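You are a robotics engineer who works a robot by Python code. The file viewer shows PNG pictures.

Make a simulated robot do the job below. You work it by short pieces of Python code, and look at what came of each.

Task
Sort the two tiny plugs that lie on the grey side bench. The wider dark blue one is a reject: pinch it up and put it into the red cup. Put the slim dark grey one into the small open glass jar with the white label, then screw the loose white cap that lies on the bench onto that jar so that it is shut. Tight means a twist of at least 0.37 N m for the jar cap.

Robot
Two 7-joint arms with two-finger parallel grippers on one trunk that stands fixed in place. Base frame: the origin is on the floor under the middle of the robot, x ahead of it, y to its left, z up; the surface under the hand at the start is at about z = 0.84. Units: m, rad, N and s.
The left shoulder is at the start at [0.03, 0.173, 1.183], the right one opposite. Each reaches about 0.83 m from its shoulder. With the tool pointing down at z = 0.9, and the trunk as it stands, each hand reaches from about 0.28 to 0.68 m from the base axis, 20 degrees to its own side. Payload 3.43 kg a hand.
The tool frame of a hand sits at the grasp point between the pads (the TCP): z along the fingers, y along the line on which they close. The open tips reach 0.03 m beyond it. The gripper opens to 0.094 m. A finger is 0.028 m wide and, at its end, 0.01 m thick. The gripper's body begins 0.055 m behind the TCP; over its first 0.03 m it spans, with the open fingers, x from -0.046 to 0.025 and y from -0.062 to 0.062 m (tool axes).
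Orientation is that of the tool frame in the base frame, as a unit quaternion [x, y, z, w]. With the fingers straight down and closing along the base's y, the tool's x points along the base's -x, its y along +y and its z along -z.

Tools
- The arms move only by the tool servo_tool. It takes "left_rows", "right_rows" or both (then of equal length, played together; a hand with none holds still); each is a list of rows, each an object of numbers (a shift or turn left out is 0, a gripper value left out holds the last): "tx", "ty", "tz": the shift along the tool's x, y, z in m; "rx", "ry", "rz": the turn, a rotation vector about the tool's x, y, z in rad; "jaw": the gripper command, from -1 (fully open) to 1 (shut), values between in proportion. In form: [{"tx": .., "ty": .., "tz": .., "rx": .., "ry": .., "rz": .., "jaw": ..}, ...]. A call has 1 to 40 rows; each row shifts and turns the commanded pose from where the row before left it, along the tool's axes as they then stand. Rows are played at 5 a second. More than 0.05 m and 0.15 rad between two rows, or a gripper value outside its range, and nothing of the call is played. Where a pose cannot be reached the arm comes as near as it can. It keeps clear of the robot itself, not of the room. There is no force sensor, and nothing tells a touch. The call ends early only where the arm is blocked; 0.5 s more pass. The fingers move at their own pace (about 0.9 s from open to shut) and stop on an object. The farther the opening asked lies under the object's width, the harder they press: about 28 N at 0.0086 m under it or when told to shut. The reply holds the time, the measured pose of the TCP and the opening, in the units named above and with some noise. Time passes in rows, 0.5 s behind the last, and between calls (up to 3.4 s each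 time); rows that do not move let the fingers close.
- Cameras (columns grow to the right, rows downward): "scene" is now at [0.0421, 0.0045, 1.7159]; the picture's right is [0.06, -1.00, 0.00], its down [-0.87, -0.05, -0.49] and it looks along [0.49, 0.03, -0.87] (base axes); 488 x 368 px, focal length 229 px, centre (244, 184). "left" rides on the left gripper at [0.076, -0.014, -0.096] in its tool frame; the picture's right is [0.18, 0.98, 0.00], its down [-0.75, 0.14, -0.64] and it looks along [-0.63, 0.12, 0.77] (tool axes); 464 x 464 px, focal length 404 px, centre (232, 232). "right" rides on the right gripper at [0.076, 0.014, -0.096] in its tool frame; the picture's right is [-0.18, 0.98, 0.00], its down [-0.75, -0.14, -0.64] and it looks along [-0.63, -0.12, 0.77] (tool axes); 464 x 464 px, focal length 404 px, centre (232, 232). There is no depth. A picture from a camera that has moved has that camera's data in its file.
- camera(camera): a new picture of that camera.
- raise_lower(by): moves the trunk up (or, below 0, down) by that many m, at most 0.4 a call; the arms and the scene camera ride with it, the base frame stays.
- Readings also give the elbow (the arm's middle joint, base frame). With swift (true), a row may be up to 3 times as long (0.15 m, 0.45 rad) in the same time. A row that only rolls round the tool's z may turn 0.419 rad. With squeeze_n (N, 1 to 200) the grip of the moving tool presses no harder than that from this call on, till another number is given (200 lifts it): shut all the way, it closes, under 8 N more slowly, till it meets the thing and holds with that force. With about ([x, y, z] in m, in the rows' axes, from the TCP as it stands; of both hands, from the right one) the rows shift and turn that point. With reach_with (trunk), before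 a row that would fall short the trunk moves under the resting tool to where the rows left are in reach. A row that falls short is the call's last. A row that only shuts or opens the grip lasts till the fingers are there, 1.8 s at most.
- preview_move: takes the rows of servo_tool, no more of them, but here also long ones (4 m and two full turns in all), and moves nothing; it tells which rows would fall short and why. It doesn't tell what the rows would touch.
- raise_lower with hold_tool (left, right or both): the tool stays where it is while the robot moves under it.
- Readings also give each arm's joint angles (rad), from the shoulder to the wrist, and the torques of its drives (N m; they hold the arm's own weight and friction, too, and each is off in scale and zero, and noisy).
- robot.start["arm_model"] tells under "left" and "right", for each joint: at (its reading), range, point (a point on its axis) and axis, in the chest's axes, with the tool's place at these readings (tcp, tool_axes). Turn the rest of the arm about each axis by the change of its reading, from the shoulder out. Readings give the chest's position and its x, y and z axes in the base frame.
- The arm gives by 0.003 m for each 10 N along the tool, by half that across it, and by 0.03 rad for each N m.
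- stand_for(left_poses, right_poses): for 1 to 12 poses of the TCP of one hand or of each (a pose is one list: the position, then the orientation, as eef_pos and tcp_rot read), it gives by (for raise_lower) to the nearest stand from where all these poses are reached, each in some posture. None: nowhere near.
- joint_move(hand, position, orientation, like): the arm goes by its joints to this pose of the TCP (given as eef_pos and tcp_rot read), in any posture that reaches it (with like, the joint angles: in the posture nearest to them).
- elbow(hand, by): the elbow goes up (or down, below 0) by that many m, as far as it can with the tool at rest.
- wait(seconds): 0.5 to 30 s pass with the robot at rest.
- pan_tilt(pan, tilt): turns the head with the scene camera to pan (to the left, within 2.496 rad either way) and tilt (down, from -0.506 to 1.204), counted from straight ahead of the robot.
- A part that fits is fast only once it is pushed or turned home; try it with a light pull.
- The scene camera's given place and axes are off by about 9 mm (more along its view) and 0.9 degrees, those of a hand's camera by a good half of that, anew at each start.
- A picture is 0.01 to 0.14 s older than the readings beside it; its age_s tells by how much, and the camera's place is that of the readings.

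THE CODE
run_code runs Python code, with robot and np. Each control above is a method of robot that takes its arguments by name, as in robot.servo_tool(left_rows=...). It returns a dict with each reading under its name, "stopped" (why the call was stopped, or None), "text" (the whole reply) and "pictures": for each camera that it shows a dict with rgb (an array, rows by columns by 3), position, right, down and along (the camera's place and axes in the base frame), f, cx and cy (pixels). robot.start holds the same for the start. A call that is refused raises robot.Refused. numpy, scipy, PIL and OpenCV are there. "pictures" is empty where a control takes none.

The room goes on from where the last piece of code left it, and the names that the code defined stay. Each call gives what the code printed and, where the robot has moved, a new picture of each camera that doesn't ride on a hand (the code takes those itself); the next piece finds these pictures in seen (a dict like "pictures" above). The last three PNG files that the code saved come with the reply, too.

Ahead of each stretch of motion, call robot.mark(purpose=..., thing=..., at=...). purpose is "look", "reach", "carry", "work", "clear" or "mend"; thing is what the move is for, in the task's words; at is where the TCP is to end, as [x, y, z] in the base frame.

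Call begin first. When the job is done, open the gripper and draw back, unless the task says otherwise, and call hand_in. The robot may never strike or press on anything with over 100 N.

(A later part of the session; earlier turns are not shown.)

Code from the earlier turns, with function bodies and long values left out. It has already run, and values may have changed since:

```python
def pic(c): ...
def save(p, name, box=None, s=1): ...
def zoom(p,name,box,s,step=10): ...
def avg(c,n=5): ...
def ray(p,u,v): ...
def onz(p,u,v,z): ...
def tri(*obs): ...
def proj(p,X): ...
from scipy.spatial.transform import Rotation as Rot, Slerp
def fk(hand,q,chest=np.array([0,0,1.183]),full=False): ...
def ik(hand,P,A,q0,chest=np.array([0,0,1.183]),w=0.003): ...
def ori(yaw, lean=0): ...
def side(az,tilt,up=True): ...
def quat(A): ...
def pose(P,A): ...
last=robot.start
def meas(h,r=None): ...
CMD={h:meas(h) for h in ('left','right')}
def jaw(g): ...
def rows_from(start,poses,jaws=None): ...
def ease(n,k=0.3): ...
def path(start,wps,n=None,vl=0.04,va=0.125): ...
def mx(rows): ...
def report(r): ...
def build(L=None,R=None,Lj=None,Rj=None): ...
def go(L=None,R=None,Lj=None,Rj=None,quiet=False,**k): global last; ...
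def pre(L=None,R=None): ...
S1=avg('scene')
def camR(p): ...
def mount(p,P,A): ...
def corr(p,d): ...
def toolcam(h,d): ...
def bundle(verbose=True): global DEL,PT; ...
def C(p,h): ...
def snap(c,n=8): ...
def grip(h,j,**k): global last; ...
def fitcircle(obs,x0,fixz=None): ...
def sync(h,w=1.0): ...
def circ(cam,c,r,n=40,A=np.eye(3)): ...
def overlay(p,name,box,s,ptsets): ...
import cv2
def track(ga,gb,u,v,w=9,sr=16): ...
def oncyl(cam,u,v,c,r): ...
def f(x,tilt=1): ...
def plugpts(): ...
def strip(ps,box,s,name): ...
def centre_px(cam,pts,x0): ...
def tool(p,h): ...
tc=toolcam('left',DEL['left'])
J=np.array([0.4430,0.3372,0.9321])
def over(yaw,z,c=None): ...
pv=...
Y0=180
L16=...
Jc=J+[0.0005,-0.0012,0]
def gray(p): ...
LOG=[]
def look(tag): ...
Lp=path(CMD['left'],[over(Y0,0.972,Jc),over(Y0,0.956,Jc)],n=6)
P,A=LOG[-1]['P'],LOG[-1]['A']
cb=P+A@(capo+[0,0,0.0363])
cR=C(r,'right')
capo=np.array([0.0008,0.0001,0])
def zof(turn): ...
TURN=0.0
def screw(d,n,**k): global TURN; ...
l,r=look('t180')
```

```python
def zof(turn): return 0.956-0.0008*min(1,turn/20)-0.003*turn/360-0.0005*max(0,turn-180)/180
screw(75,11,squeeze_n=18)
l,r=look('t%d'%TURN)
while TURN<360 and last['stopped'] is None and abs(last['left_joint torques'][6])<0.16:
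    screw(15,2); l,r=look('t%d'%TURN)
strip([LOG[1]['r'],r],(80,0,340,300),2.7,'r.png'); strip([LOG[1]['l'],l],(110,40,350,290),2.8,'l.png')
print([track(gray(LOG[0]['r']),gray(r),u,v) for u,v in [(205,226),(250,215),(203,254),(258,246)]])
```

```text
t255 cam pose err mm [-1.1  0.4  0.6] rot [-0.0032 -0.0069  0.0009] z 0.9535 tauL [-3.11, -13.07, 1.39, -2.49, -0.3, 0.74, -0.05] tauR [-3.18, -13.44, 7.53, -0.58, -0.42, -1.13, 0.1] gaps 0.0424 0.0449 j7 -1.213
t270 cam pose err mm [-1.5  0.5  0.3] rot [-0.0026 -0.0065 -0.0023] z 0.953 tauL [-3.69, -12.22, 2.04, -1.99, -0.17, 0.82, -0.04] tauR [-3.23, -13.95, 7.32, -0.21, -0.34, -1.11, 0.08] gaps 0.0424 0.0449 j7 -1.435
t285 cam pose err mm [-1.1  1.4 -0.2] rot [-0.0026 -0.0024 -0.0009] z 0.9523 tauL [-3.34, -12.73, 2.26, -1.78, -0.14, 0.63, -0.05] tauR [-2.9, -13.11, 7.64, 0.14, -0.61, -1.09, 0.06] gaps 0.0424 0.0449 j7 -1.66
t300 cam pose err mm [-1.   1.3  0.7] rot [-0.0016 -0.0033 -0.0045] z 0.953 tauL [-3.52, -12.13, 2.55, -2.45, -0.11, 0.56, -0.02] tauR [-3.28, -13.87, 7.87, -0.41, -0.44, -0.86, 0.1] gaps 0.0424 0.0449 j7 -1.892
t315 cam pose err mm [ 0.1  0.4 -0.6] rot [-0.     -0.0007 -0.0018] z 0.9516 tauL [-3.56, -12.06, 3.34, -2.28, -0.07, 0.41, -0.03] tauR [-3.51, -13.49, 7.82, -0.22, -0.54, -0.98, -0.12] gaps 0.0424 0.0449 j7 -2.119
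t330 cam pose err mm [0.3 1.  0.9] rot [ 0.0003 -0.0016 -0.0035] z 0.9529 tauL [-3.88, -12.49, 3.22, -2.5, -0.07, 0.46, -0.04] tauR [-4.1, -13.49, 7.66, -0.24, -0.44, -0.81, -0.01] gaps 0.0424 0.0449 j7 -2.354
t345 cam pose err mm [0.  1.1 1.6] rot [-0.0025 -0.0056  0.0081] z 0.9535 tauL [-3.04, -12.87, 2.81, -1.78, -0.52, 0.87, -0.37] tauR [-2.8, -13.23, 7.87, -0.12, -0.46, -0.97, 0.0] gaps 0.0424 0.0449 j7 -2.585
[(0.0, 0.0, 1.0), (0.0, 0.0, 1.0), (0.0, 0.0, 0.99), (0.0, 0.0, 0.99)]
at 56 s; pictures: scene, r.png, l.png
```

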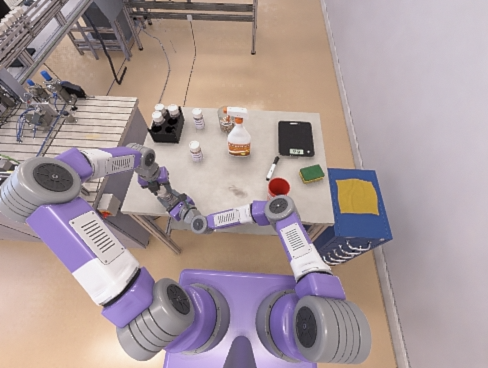

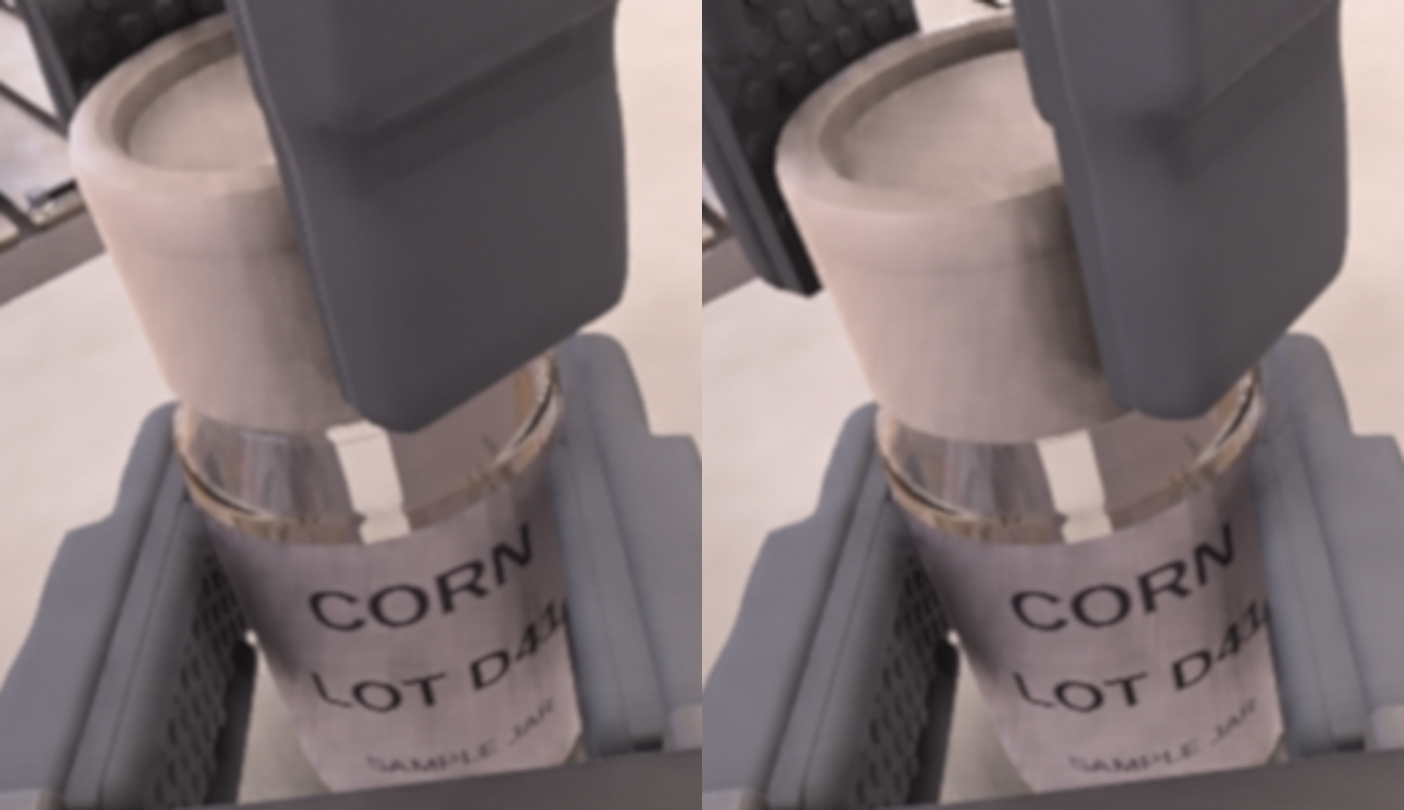

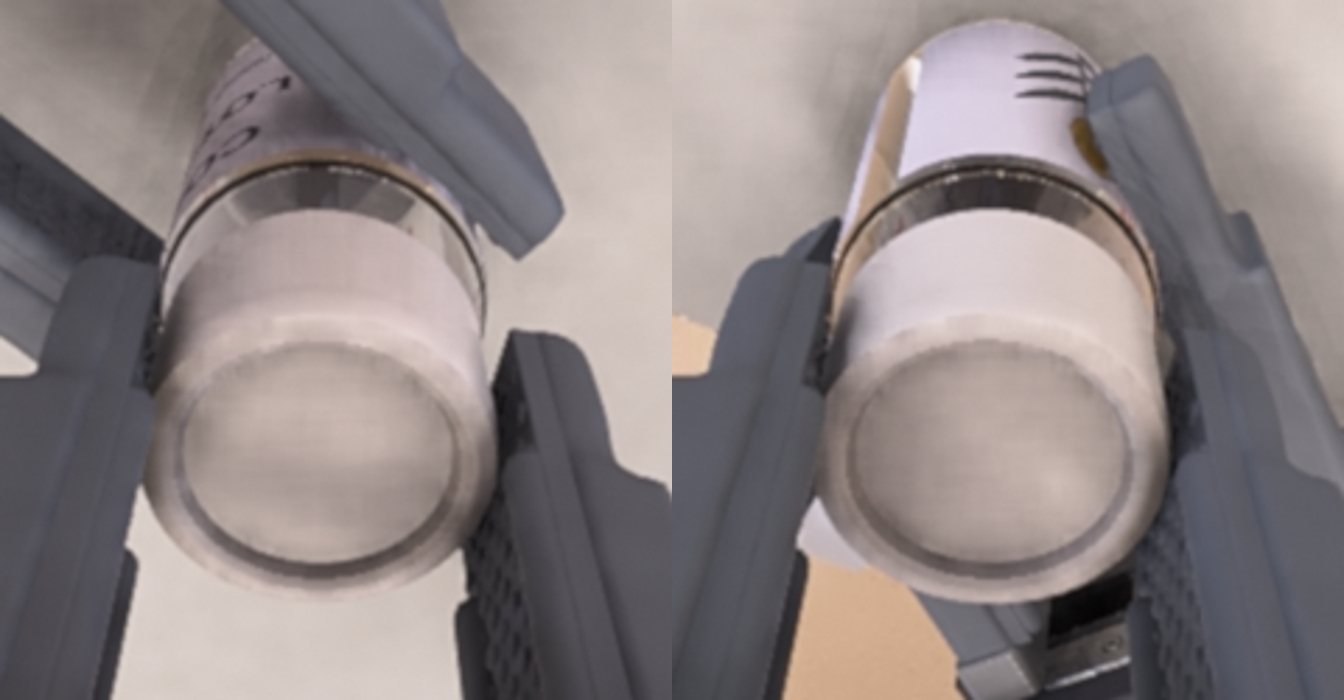

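```python
Z=CMD['left'][0][2]
def zof(turn): return Z
screw(4,2,squeeze_n=24); l,r=look('t%d'%TURN)
while TURN<361 and last['stopped'] is None and abs(last['left_joint torques'][6])<0.53:
    screw(4,2); l,r=look('t%d'%TURN)
strip([LOG[8]['r'],r],(80,0,340,300),2.7,'r.png'); strip([LOG[8]['l'],l],(110,40,350,290),2.8,'l.png')
print([track(gray(LOG[0]['r']),gray(r),u,v) for u,v in [(205,226),(250,215),(203,254),(258,246)]])
```

```text
t349 cam pose err mm [-1.   0.9  0.7] rot [-0.0004 -0.0033  0.0134] z 0.9526 tauL [-3.66, -12.47, 2.87, -1.45, -0.31, 0.8, -0.44] tauR [-3.48, -14.01, 7.51, 0.25, -0.52, -0.7, -0.02] gaps 0.0424 0.0449 j7 -2.641
t353 cam pose err mm [ 0.  -0.1 -0.2] rot [-0.0008 -0.0033  0.0153] z 0.9517 tauL [-3.55, -12.53, 3.35, -2.35, -0.56, 0.56, -0.53] tauR [-3.63, -13.73, 6.63, -0.29, -0.67, -0.48, -0.09] gaps 0.0424 0.0449 j7 -2.702
[(0.0, 0.0, 1.0), (0.0, 0.0, 0.99), (0.0, 0.0, 0.99), (0.0, 0.0, 0.99)]
at 58 s; pictures: scene, r.png, l.png
```

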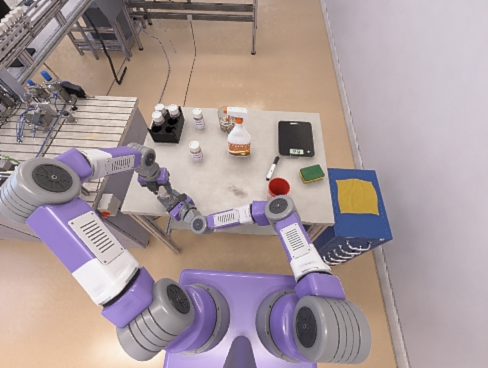

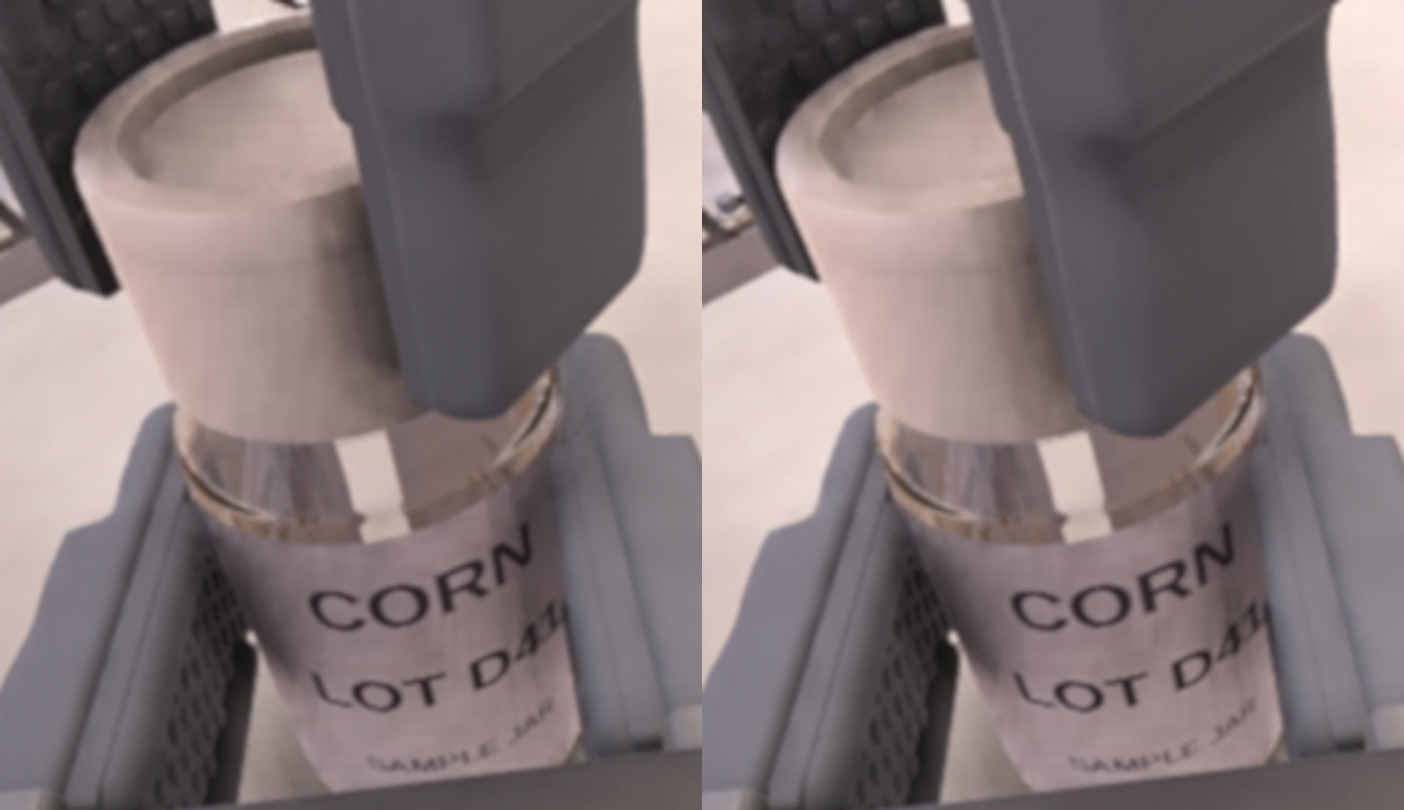

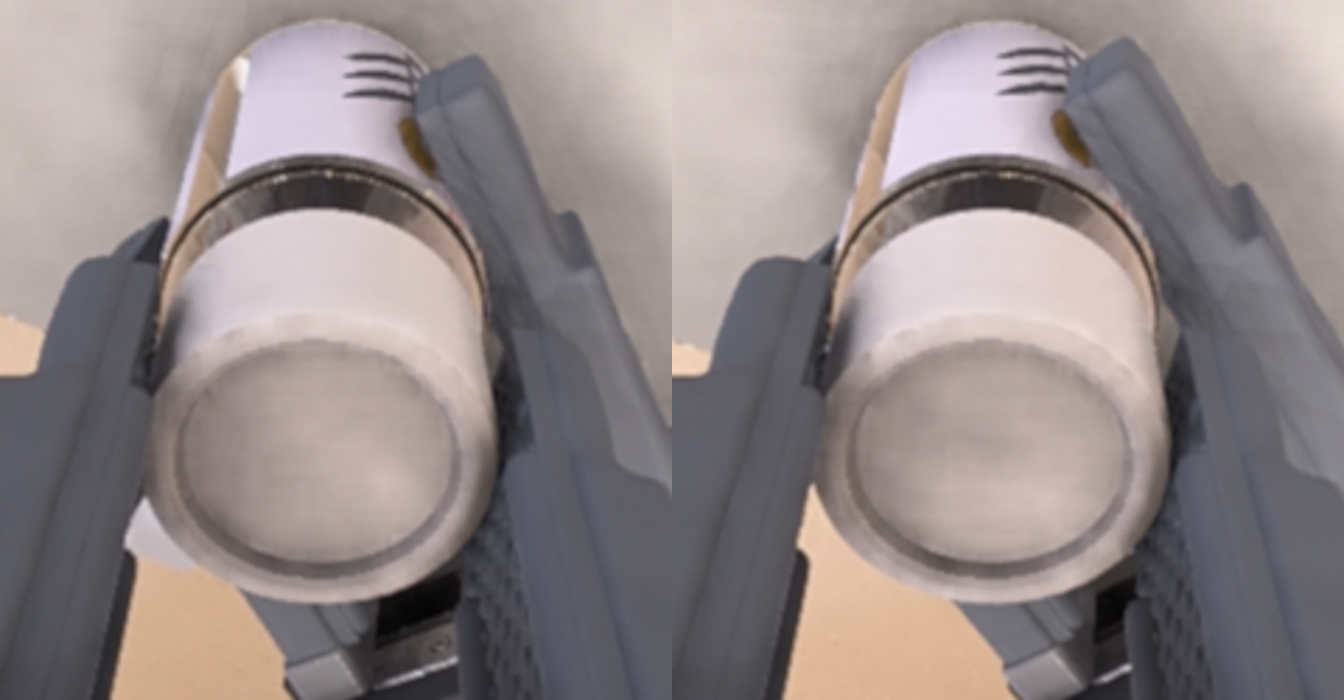

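```python
PL,AL=CMD['left']; PR,AR=CMD['right']
Lup=path(CMD['left'],[(PL+[0,0,0.05],AL),(PL+[-0.01,0.02,0.125],AL)],n=9)
Lp=[CMD['left']]*3+Lup+[Lup[-1]]*2
Rb_=path(CMD['right'],[(PR-0.06*AR[:,2],AR),(PR-0.125*AR[:,2]+[0,0,0.025],AR)],n=8)
Rp=[CMD['right']]*6+Rb_
Lj=[jaw(0.064)]*6+list(np.linspace(jaw(0.066),-1,8)); Rj=[None]*3+[jaw(0.07)]*3+list(np.linspace(jaw(0.074),-1,8))
pv=robot.preview_move(**build(Lp,Rp))['text']; print(pv,len(Lp),len(Rp))
if 'every row is in reach' in pv:
    robot.mark(purpose='clear',thing='shut glass jar with the white cap',at=Lup[-1][0].tolist())
    go(Lp,Rp,Lj=Lj,Rj=Rj)
    Lf=avg('left',4); Rf=avg('right',4); Sf=avg('scene',4)
    cR=C(Rf,'right')
    overlay(Rf,'r.png',(60,0,400,260),3.2,[(circ(cR,[J[0],J[1],0.9165],.0213),'red'),(circ(cR,[J[0],J[1],0.8408],.0215),'lime')])
    save(Lf,'l.png',None,2); strip([S1,Sf],(115,95,345,230),3.2,'s.png')
```

```text
every row is in reach 14 14
t 61.3 stopped None chest [0.0014, 0.0006, 1.1831]
left [0.4299 0.3579 1.076 ] err mm [-2.8  1.9 -0.9] rot err [-0.004 -0.006 -0.   ] gap 0.0937 
   q [0.761, 0.426, 0.546, 1.763, -0.663, 1.014, -2.925] tau [-4.28, -12.3, 3.84, -4.07, -0.06, 0.01, 0.07] elbow [0.1641, 0.3607, 1.4123]
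right [0.3633 0.2256 0.9332] err mm [0.5 0.4 0.3] rot err [-0.003 -0.    -0.   ] gap 0.0939 
   q [0.204, 1.7, 0.623, 2.042, -0.518, -1.075, 1.958] tau [-3.17, -11.0, 7.32, 2.47, -0.82, -0.54, -0.11] elbow [0.3445, -0.1923, 1.0998]
at 61 s; pictures: scene, r.png, l.png, s.png
```

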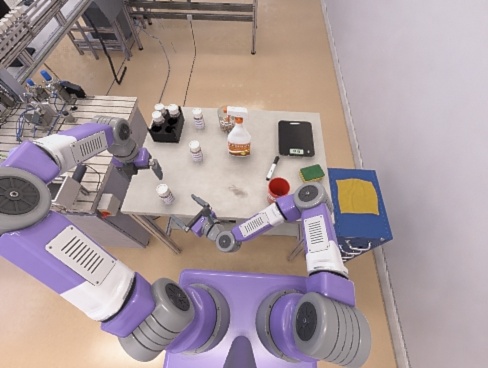

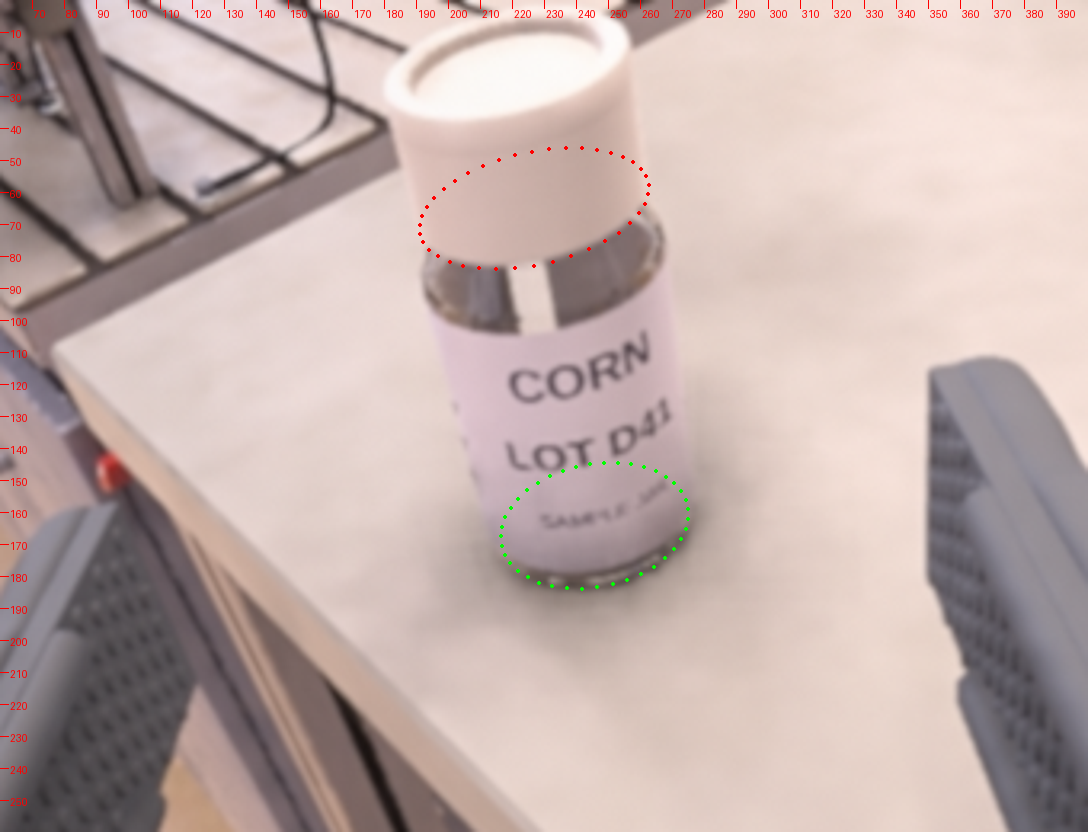

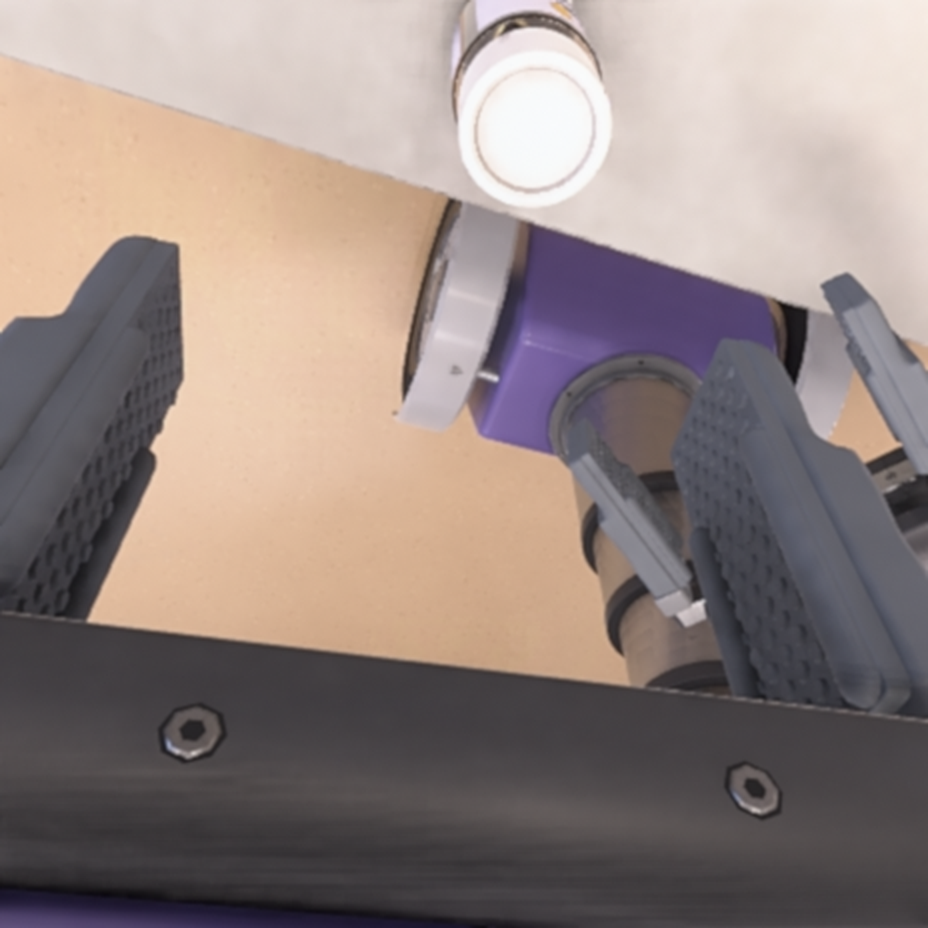

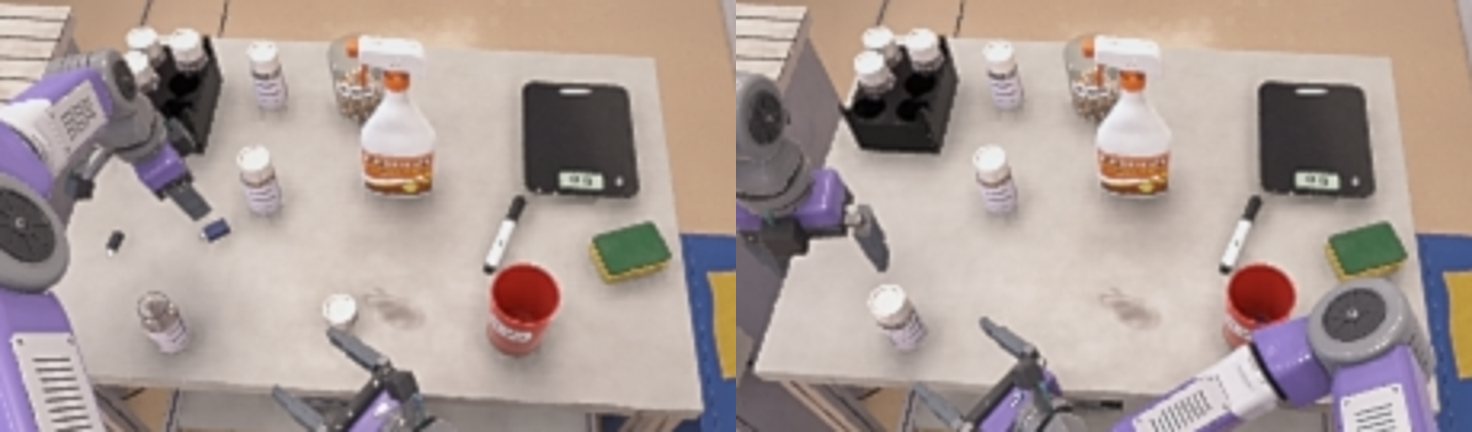

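Request:
hand_in()

```text
Handed in.
```

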